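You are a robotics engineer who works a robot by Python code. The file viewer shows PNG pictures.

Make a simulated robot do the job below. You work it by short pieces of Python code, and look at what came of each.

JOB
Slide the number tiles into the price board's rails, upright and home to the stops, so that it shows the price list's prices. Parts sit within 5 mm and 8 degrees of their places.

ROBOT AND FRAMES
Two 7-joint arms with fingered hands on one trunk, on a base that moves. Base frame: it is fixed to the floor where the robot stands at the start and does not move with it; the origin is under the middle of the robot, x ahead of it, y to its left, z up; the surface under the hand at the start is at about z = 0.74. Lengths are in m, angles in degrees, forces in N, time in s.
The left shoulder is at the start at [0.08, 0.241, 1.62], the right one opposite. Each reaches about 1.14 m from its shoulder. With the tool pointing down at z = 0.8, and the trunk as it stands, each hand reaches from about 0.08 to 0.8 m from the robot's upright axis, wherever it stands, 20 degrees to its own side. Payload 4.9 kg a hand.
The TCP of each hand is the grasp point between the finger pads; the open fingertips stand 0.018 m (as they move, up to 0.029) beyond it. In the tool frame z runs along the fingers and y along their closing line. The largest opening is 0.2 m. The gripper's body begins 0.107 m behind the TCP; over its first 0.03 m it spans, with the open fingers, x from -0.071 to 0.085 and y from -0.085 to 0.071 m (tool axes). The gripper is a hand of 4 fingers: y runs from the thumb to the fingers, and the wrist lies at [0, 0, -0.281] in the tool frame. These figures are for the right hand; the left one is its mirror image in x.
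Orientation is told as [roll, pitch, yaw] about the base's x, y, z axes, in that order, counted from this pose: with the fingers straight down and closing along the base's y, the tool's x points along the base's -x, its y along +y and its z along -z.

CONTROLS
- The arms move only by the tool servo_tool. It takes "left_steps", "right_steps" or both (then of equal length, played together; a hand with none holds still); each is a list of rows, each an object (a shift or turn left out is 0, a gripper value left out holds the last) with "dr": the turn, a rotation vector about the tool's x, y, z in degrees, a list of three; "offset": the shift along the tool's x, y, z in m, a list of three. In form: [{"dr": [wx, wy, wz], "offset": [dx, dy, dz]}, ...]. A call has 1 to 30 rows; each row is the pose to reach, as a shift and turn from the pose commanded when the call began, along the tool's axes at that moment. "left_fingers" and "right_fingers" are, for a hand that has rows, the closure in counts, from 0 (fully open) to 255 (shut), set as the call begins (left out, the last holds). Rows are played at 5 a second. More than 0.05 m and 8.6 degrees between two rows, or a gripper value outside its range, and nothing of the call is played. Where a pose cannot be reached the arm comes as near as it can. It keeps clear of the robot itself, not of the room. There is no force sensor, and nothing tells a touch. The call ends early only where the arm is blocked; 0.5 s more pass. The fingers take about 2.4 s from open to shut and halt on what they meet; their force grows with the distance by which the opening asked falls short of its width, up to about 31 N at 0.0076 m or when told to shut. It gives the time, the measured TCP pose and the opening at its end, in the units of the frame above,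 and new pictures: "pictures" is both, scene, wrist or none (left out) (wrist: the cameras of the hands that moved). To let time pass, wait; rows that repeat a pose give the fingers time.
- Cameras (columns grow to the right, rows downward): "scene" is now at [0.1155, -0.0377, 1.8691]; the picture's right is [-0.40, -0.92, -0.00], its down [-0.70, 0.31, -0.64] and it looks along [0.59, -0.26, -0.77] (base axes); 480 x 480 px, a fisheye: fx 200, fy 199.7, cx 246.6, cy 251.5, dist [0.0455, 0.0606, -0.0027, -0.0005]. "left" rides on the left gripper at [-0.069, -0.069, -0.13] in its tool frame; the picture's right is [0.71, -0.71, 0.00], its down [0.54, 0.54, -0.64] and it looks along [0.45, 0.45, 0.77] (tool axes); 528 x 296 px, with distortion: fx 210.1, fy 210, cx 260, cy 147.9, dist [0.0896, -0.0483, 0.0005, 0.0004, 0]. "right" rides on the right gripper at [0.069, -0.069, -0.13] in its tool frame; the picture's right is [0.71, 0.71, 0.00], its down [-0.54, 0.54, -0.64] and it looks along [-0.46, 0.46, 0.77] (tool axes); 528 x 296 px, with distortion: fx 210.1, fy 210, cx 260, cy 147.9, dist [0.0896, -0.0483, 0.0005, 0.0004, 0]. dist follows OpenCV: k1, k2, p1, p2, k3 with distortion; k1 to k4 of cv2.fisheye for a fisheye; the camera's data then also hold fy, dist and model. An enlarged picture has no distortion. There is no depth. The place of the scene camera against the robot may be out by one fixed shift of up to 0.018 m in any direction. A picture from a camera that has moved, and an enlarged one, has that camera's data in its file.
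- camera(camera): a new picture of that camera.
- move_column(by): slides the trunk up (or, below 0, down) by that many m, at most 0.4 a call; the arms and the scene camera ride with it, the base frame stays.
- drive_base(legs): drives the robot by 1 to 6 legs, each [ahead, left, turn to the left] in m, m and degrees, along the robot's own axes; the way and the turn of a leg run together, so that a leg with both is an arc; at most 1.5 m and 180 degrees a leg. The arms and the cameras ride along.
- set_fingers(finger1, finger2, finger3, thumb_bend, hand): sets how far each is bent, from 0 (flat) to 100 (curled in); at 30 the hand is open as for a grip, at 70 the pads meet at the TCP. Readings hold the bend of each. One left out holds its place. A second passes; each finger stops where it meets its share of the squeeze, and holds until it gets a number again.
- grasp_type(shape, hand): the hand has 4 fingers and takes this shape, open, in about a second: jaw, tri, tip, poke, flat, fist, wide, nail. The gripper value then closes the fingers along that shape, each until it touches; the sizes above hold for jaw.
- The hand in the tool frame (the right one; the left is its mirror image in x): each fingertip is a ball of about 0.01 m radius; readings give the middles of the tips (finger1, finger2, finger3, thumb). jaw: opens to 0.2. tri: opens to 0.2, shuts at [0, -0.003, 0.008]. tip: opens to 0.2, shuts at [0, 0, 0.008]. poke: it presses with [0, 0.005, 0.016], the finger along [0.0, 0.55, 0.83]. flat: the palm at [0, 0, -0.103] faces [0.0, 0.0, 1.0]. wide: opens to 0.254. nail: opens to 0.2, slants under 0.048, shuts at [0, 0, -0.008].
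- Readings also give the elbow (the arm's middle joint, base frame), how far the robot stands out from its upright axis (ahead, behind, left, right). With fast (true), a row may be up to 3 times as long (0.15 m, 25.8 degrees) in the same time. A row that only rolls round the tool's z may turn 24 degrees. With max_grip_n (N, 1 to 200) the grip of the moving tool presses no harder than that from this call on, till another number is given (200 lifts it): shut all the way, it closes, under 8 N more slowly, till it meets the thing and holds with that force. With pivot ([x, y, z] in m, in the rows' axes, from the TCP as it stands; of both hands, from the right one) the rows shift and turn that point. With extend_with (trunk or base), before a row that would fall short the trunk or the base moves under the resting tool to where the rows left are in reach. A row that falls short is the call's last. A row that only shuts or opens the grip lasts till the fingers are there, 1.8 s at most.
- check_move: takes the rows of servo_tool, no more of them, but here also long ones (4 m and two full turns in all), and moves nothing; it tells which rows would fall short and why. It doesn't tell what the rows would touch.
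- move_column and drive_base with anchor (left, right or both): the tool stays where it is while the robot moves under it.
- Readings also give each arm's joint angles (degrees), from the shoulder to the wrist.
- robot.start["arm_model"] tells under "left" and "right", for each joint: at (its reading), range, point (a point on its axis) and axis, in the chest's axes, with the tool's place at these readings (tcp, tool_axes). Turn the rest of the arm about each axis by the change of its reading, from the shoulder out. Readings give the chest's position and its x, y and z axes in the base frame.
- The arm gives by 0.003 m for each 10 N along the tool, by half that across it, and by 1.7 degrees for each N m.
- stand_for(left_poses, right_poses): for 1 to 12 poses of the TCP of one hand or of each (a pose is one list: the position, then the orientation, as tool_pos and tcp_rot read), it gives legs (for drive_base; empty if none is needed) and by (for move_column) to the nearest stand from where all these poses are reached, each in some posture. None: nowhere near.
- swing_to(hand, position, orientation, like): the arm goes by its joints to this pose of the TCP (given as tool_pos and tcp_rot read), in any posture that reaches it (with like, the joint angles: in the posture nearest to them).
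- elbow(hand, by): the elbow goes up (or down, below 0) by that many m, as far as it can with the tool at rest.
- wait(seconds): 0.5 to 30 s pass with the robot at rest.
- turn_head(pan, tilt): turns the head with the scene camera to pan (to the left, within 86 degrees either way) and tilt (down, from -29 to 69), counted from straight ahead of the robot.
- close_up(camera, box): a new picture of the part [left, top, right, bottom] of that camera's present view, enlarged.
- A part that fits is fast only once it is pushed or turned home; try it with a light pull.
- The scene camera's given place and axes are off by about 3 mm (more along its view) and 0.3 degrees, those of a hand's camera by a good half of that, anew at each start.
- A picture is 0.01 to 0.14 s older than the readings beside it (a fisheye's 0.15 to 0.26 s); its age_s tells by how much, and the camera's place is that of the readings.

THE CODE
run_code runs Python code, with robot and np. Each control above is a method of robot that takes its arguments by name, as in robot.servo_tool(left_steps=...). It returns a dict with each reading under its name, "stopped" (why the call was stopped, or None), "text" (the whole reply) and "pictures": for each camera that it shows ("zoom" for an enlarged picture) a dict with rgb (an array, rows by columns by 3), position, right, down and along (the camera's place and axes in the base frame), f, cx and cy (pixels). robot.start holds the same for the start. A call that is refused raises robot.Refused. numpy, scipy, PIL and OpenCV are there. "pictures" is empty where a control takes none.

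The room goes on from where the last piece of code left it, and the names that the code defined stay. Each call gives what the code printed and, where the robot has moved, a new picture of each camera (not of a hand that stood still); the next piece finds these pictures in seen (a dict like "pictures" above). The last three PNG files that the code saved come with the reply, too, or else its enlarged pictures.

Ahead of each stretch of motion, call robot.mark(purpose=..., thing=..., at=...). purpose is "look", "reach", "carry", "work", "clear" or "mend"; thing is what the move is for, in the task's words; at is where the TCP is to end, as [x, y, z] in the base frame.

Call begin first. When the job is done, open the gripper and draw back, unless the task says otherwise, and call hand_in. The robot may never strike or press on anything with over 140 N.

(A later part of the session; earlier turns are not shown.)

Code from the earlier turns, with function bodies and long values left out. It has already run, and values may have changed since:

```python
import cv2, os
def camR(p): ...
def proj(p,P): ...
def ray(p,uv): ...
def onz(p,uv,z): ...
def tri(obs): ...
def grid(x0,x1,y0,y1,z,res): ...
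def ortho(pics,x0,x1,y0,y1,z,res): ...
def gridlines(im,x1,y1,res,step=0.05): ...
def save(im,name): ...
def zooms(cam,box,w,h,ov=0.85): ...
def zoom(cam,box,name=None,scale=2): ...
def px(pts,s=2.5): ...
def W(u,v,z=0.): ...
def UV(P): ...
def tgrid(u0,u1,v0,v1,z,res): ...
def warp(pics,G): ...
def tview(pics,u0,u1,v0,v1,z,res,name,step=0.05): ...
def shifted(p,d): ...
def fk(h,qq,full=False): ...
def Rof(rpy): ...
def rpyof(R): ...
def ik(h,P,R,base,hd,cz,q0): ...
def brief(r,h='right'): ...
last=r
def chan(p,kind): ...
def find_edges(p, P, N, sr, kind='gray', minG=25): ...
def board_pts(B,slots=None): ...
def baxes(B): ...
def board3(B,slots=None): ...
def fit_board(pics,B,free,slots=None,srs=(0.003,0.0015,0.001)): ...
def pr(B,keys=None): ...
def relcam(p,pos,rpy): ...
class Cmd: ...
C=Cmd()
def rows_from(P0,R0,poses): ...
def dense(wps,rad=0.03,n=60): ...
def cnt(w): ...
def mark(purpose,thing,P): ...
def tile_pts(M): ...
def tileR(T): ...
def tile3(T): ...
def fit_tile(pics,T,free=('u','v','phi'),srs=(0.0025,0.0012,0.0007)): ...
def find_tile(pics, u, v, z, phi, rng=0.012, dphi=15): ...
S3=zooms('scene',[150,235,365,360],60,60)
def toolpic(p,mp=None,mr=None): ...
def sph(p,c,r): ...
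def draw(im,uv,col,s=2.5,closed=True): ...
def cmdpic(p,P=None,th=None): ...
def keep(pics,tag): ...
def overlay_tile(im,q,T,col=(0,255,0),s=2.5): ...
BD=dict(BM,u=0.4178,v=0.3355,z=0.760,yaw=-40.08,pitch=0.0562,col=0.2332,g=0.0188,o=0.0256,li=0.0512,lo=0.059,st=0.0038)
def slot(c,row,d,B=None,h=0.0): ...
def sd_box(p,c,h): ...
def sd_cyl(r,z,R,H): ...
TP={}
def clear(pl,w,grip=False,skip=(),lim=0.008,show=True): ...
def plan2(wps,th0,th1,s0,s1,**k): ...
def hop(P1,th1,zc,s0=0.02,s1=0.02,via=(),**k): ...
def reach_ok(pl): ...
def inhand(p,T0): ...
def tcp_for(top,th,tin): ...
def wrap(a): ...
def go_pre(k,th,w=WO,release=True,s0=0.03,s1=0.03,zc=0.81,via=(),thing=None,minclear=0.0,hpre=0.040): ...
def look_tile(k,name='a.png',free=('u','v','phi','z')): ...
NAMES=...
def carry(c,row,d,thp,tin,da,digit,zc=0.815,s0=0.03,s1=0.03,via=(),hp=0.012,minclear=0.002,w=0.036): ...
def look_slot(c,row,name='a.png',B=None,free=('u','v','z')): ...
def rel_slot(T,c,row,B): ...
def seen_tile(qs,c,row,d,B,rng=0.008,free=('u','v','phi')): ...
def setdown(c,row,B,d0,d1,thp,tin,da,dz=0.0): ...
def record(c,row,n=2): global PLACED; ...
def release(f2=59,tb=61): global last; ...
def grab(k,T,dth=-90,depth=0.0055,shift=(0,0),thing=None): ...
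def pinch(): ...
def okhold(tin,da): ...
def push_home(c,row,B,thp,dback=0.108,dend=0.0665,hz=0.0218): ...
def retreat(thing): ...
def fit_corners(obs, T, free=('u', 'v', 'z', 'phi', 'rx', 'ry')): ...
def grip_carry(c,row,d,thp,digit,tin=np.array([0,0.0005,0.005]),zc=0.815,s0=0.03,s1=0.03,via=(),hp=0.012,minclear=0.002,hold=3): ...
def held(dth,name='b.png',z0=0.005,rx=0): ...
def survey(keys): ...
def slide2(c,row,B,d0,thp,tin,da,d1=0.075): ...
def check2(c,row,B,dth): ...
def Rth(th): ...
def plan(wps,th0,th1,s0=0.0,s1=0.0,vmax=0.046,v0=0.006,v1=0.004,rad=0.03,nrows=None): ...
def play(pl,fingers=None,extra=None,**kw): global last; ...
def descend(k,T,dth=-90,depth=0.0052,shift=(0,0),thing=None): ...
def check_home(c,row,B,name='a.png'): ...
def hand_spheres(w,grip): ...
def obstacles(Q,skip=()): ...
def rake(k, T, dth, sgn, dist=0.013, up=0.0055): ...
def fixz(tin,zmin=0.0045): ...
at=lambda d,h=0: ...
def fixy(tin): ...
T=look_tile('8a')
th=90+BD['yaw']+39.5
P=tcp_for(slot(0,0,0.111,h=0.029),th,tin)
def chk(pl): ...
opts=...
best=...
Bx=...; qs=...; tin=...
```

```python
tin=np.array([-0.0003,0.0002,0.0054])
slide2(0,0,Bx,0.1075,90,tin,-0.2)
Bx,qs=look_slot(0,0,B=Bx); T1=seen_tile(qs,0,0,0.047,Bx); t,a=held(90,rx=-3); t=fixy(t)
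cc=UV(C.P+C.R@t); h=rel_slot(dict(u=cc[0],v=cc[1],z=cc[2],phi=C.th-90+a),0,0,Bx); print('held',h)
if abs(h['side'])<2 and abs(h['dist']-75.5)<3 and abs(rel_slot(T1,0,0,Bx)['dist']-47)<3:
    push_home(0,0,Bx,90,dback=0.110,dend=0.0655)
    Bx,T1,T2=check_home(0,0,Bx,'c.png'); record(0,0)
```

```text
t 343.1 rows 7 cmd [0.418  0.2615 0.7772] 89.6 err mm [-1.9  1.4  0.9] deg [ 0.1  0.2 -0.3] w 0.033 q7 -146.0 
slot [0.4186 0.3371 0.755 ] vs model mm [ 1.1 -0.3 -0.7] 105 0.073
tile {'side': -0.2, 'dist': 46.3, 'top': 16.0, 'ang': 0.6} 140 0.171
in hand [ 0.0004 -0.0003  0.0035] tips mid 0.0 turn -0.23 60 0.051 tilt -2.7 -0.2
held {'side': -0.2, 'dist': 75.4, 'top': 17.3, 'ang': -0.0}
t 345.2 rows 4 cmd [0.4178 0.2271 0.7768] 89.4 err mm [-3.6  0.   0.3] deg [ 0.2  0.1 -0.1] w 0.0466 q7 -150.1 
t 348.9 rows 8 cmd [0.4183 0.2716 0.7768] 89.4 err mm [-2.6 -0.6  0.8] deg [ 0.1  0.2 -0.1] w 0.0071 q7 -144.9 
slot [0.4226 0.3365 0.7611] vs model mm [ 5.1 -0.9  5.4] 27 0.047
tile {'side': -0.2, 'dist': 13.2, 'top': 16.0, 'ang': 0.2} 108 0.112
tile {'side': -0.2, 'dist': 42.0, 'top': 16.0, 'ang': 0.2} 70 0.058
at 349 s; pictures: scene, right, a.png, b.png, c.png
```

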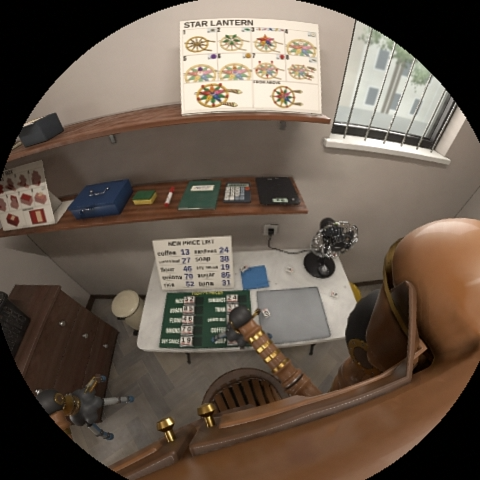

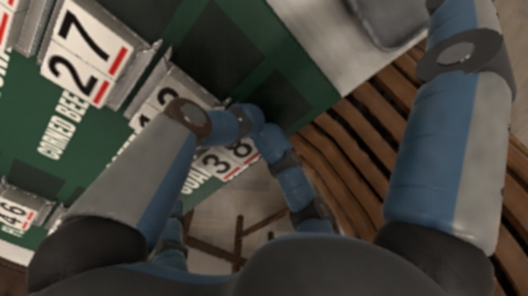

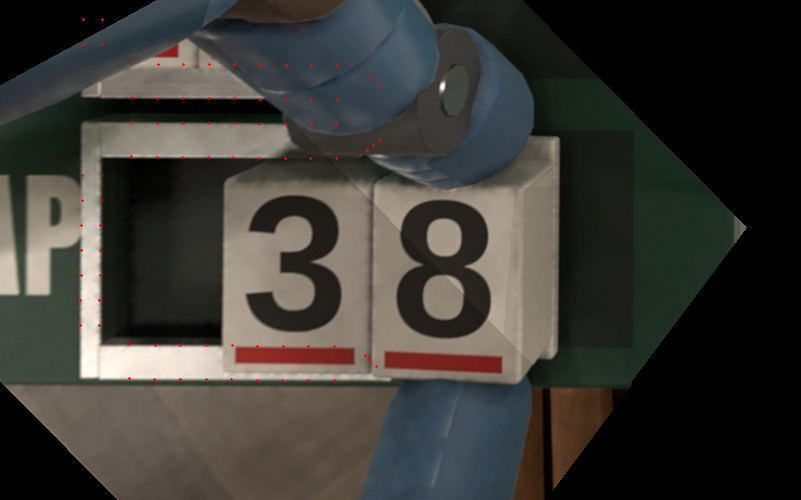

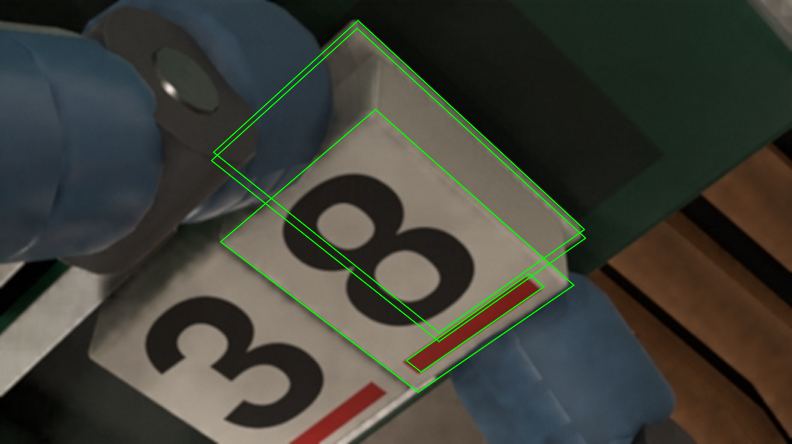

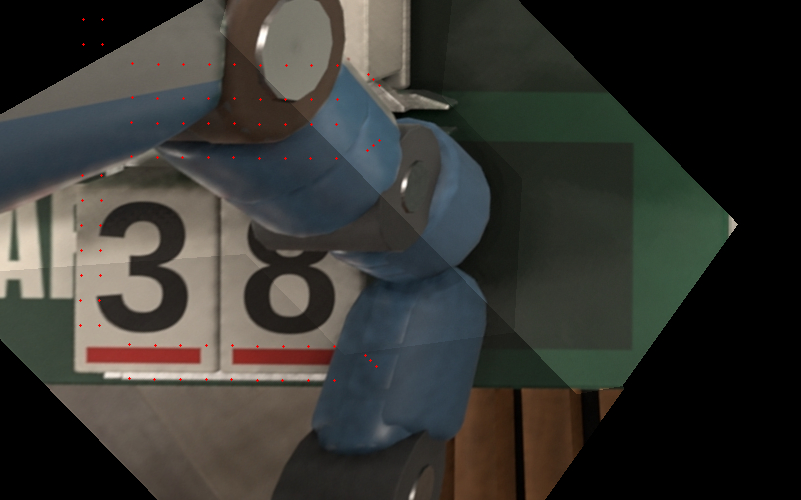

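```python
retreat('soap tiles')
P=W(0.50,-0.04,0.90)
pl=plan([C.P,C.P+W(0.01,-0.03,0.04),P],C.th,20.0,0.01,0.0,rad=0.05)
print(clear(pl,0.2,False))
if reach_ok(pl):
    mark('clear','price board',P); r=play(pl,fingers=0); print(r['text'])
SF=zooms('scene',[150,235,365,360],50,50)
Sx=[shifted(p,-W(0.015,0.007)) for p in SF]
_=tview(Sx,0.36,0.72,0.18,0.70,0.7717,0.0004,'a.png')
_=tview(SF,0.3,1.05,-0.55,0.8,0.757,0.001,'b.png')
Bf,n,e=fit_board(Sx,dict(BD),['u','v','yaw'],srs=(0.004,0.002,0.001)); print(pr(Bf,['u','v','yaw']),n,e)
for (c,row),nm in NAMES.items():
    print(nm)
    for d in (0.014,0.0425): _=seen_tile(Sx,c,row,d,Bf,rng=0.005)
```

```text
t 350.0 rows 3 cmd [0.418  0.2476 0.8008] 89.4 err mm [-2.6  0.7  0.6] deg [ 0.1  0.  -0.1] w 0.0064 q7 -147.8 
(0.0332, {})
t 353.1 rows 13 cmd [ 0.5  -0.04  0.9 ] 20.0 err mm [-1.7 -0.7  0.6] deg [0.1 0.1 0.1] w 0.1991 q7 -123.8 
time: 353.1
left_tool_pos: [0.6054, 0.5707, 0.9026]
left_tcp_rot: [-0.1, 0.1, -20.0]
left_gripper_width: 0.2
left_shape: jaw
left_bend: [30.0, 30.0, 30.0, 30.0]
left_fingertips: [[-0.1103, 0.0001, 0.0085], [0.0001, 0.1104, 0.0085], [0.1102, 0.0006, 0.0088], [-0.0005, -0.1095, 0.0082]]
left_joint angles: [-27.4, -43.1, 53.6, 130.9, 33.9, -100.0, 79.3]
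left_elbow: [0.1915, 0.6112, 1.1481]
right_tool_pos: [0.3586, -0.3483, 0.9006]
right_tcp_rot: [0.1, 0.1, -19.4]
right_gripper_width: 0.1991
right_shape: tip
right_bend: [0.0, 30.0, 0.0, 31.0]
right_fingertips: [[0.1454, 0.0003, -0.0121], [0.0007, 0.1101, 0.0068], [-0.1465, 0.0005, -0.0127], [-0.0001, -0.11, 0.0078]]
right_joint angles: [18.3, -15.8, 17.7, 129.6, 5.3, -114.5, -123.8]
right_elbow: [0.1231, -0.0324, 1.0494]
right joints allow a turn about the tool's z of: [330.0, -110.0]
trunk travel left (down, up): [-0.508, 0.332]
robot x, y, heading: [0.2096, 0.1802, -19.8]
stands out: [0.482, 0.3, 0.624, 0.566]
chest position: [0.2079, 0.1806, 1.489]
chest axes: [[0.9404, -0.34, -0.0005], [0.34, 0.9404, -0.0006], [0.0007, 0.0004, 1.0]]
head pan, tilt: [-23.7, 49.9]
{'u': 0.4136, 'v': 0.3393, 'yaw': -40.9479} 546 0.7651762409683476
rice
tile {'side': -2.6, 'dist': 5.2, 'top': 16.0, 'ang': 1.2} 56 0.184
tile {'side': -2.3, 'dist': 38.4, 'top': 16.0, 'ang': 1.6} 83 0.183
sugar
tile {'side': -4.1, 'dist': 6.5, 'top': 16.0, 'ang': 1.7} 108 0.182
tile {'side': -3.2, 'dist': 35.7, 'top': 16.0, 'ang': 1.2} 158 0.173
flour
tile {'side': -4.2, 'dist': 7.7, 'top': 16.0, 'ang': 1.3} 126 0.148
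tile {'side': -4.3, 'dist': 36.9, 'top': 16.0, 'ang': 0.4} 183 0.193
onions
tile {'side': -5.5, 'dist': 8.9, 'top': 16.0, 'ang': 1.7} 54 0.127
tile {'side': -5.1, 'dist': 37.9, 'top': 16.0, 'ang': 1.0} 98 0.171
soy sauce
tile {'side': -6.1, 'dist': 11.4, 'top': 16.0, 'ang': 2.2} 57 0.167
tile {'side': -5.4, 'dist': 40.6, 'top': 16.0, 'ang': 1.6} 90 0.173
sardines
tile {'side': 1.6, 'dist': 9.3, 'top': 16.0, 'ang': 1.8} 71 0.214
tile {'side': 1.8, 'dist': 38.3, 'top': 16.0, 'ang': 0.6} 115 0.151
tuna
tile {'side': 0.4, 'dist': 10.5, 'top': 16.0, 'ang': 2.0} 106 0.186
tile {'side': 0.6, 'dist': 39.6, 'top': 16.0, 'ang': 0.7} 138 0.143
corned beef
tile {'side': -0.7, 'dist': 12.0, 'top': 16.0, 'ang': 1.4} 156 0.146
tile {'side': 0.3, 'dist': 40.8, 'top': 16.0, 'ang': 0.9} 205 0.149
coffee
tile {'side': -0.6, 'dist': 12.9, 'top': 16.0, 'ang': 1.7} 88 0.153
tile {'side': -0.4, 'dist': 42.0, 'top': 16.0, 'ang': 0.8} 107 0.143
soap
tile {'side': -1.6, 'dist': 11.1, 'top': 16.0, 'ang': 1.2} 51 0.094
tile {'side': -1.0, 'dist': 43.1, 'top': 16.0, 'ang': 0.9} 102 0.168
at 353 s; pictures: scene, right, a.png, b.png
```

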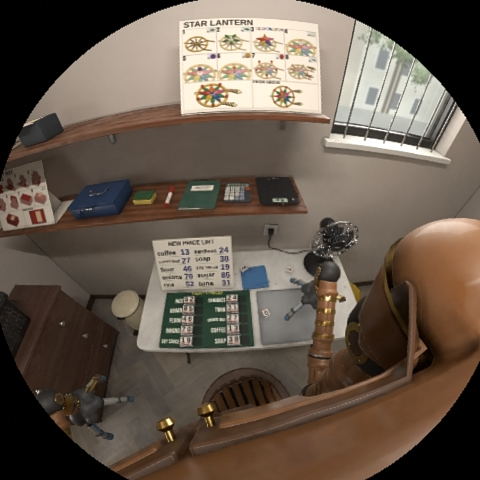

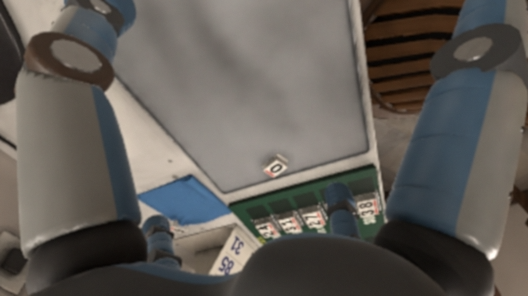

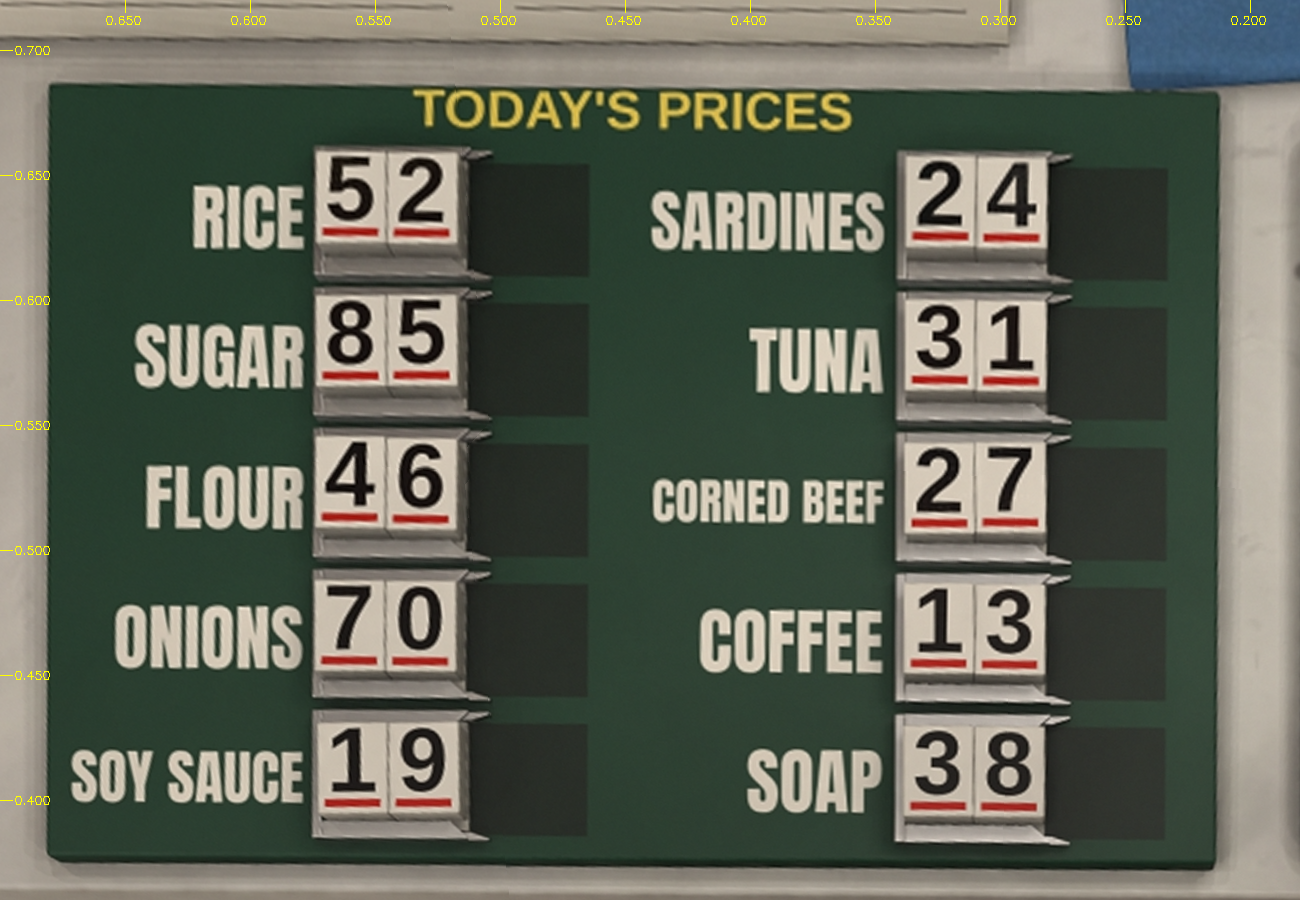

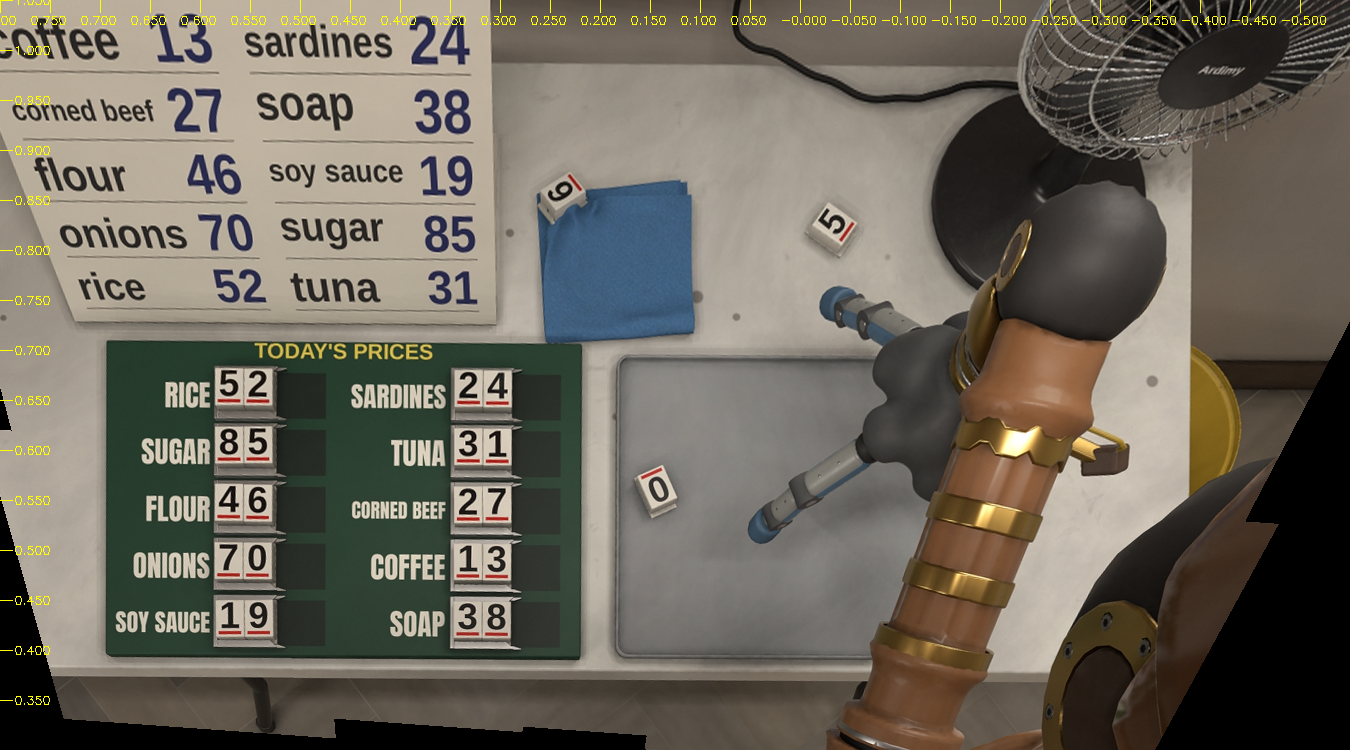

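```python
S3x=[shifted(p,-W(0.015,0.007)) for p in S3]
G=tgrid(0.36,0.72,0.18,0.70,0.756,0.0004); a=warp(S3x,G).mean(2).astype(np.float32); b=warp(Sx,G).mean(2).astype(np.float32)
for nm,(x0,y0,x1,y1) in (('left labels',(70,160,290,820)),('right labels',(640,160,880,820))):
    m=cv2.matchTemplate(b[y0-10:y1+10,x0-10:x1+10],a[y0:y1,x0:x1],cv2.TM_CCOEFF_NORMED); print(nm,'shift mm',(np.array(np.unravel_index(m.argmax(),m.shape))-10)*0.4,m.max().round(2))
Be,n,e=fit_board(S3x,dict(BD,u=0.416,v=0.339),['u','v','yaw','col','pitch'],srs=(0.004,0.002,0.001)); print(pr(Be,['u','v','yaw','col','pitch']),n,e)
for (c,row),nm in NAMES.items():
    out=[]
    for d in (0.014,0.0425):
        s=UV(slot(c,row,d,Be,0.016)); T=find_tile(Sx,s[0],s[1],s[2],-0.5,rng=0.007,dphi=6); T,n,e=fit_tile(Sx,T,srs=(0.001,0.0007)); r_=rel_slot(T,c,row,Be); out.append((r_['dist'],r_['side'],r_['ang']))
    print(nm,out)
for k,z in (('0a',0.758),('6b',0.758),('5b',0.756)):
    o=[]
    for pp in (S3x,Sx):
        T=find_tile(pp,TP[k]['u'],TP[k]['v'],z,TP[k]['phi'],rng=0.015,dphi=20); o.append(T)
    print(k,'moved mm',round(1e3*np.hypot(o[0]['u']-o[1]['u'],o[0]['v']-o[1]['v']),1),'turned',o[1]['phi']-o[0]['phi'])
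_=zoom('scene',[150,235,240,295],'a.png',2)
```

```text
left labels shift mm [-0.4 -0.4] 0.99
right labels shift mm [0. 0.] 0.99
{'pitch': 0.0569, 'col': 0.2353, 'u': 0.4121, 'v': 0.339, 'yaw': -39.8249} 1626 0.2968610260420891
rice [(13.0, 0.4, 0.2), (42.1, 0.1, -0.4)]
sugar [(13.2, -0.3, 0.6), (42.4, -0.0, 0.1)]
flour [(13.4, 0.3, 0.1), (42.5, -0.5, -0.7)]
onions [(13.4, -0.3, 0.6), (42.4, -0.6, -0.1)]
soy sauce [(14.8, -0.3, 1.1), (44.0, -0.2, 0.5)]
sardines [(13.5, -0.0, 0.6), (42.5, -0.4, -0.5)]
tuna [(13.5, -0.5, 0.9), (42.6, -0.8, -0.5)]
corned beef [(13.9, -0.9, 0.2), (42.7, -0.4, -0.2)]
coffee [(13.7, -0.1, 0.6), (42.8, -0.5, -0.4)]
soap [(13.8, -0.3, 1.0), (42.8, -0.4, -0.2)]
0a moved mm 8.3 turned 4.0
6b moved mm 4.6 turned 0.0
5b moved mm 0.5 turned 0.0
at 353 s; pictures: a.png
```

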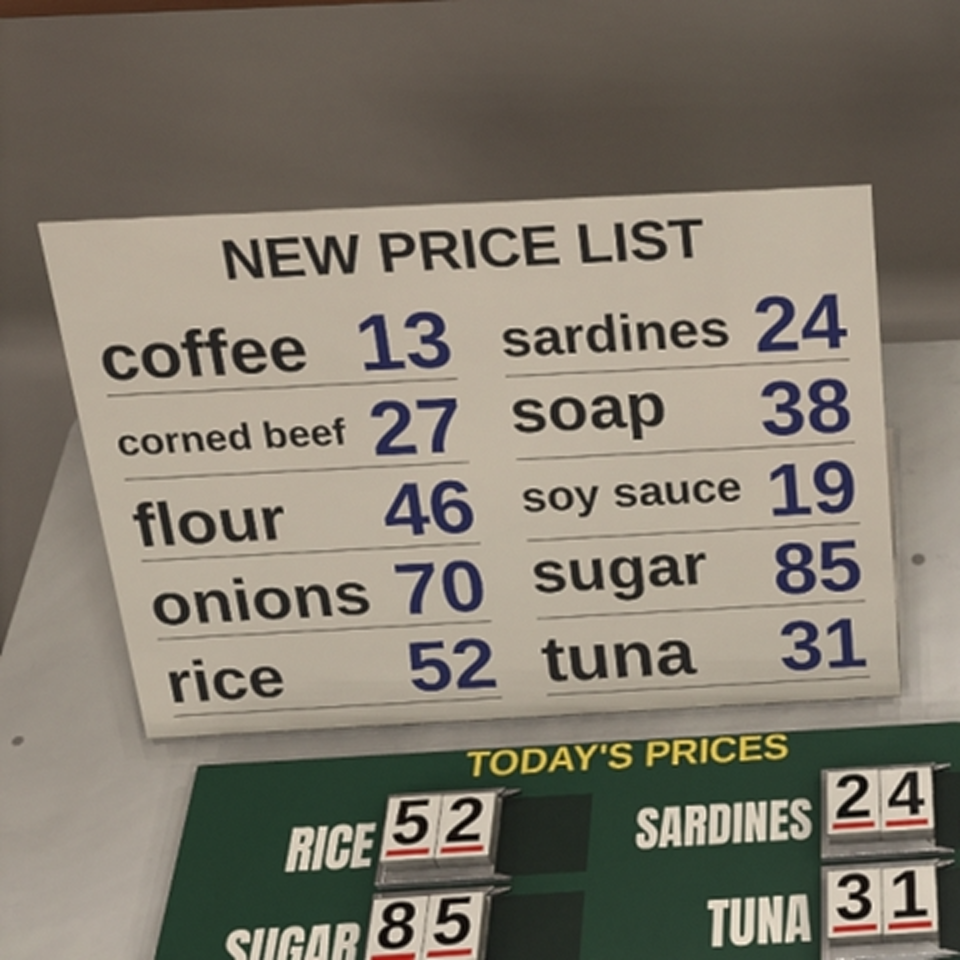

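Request:
hand_in()

```text
Handed in.
```

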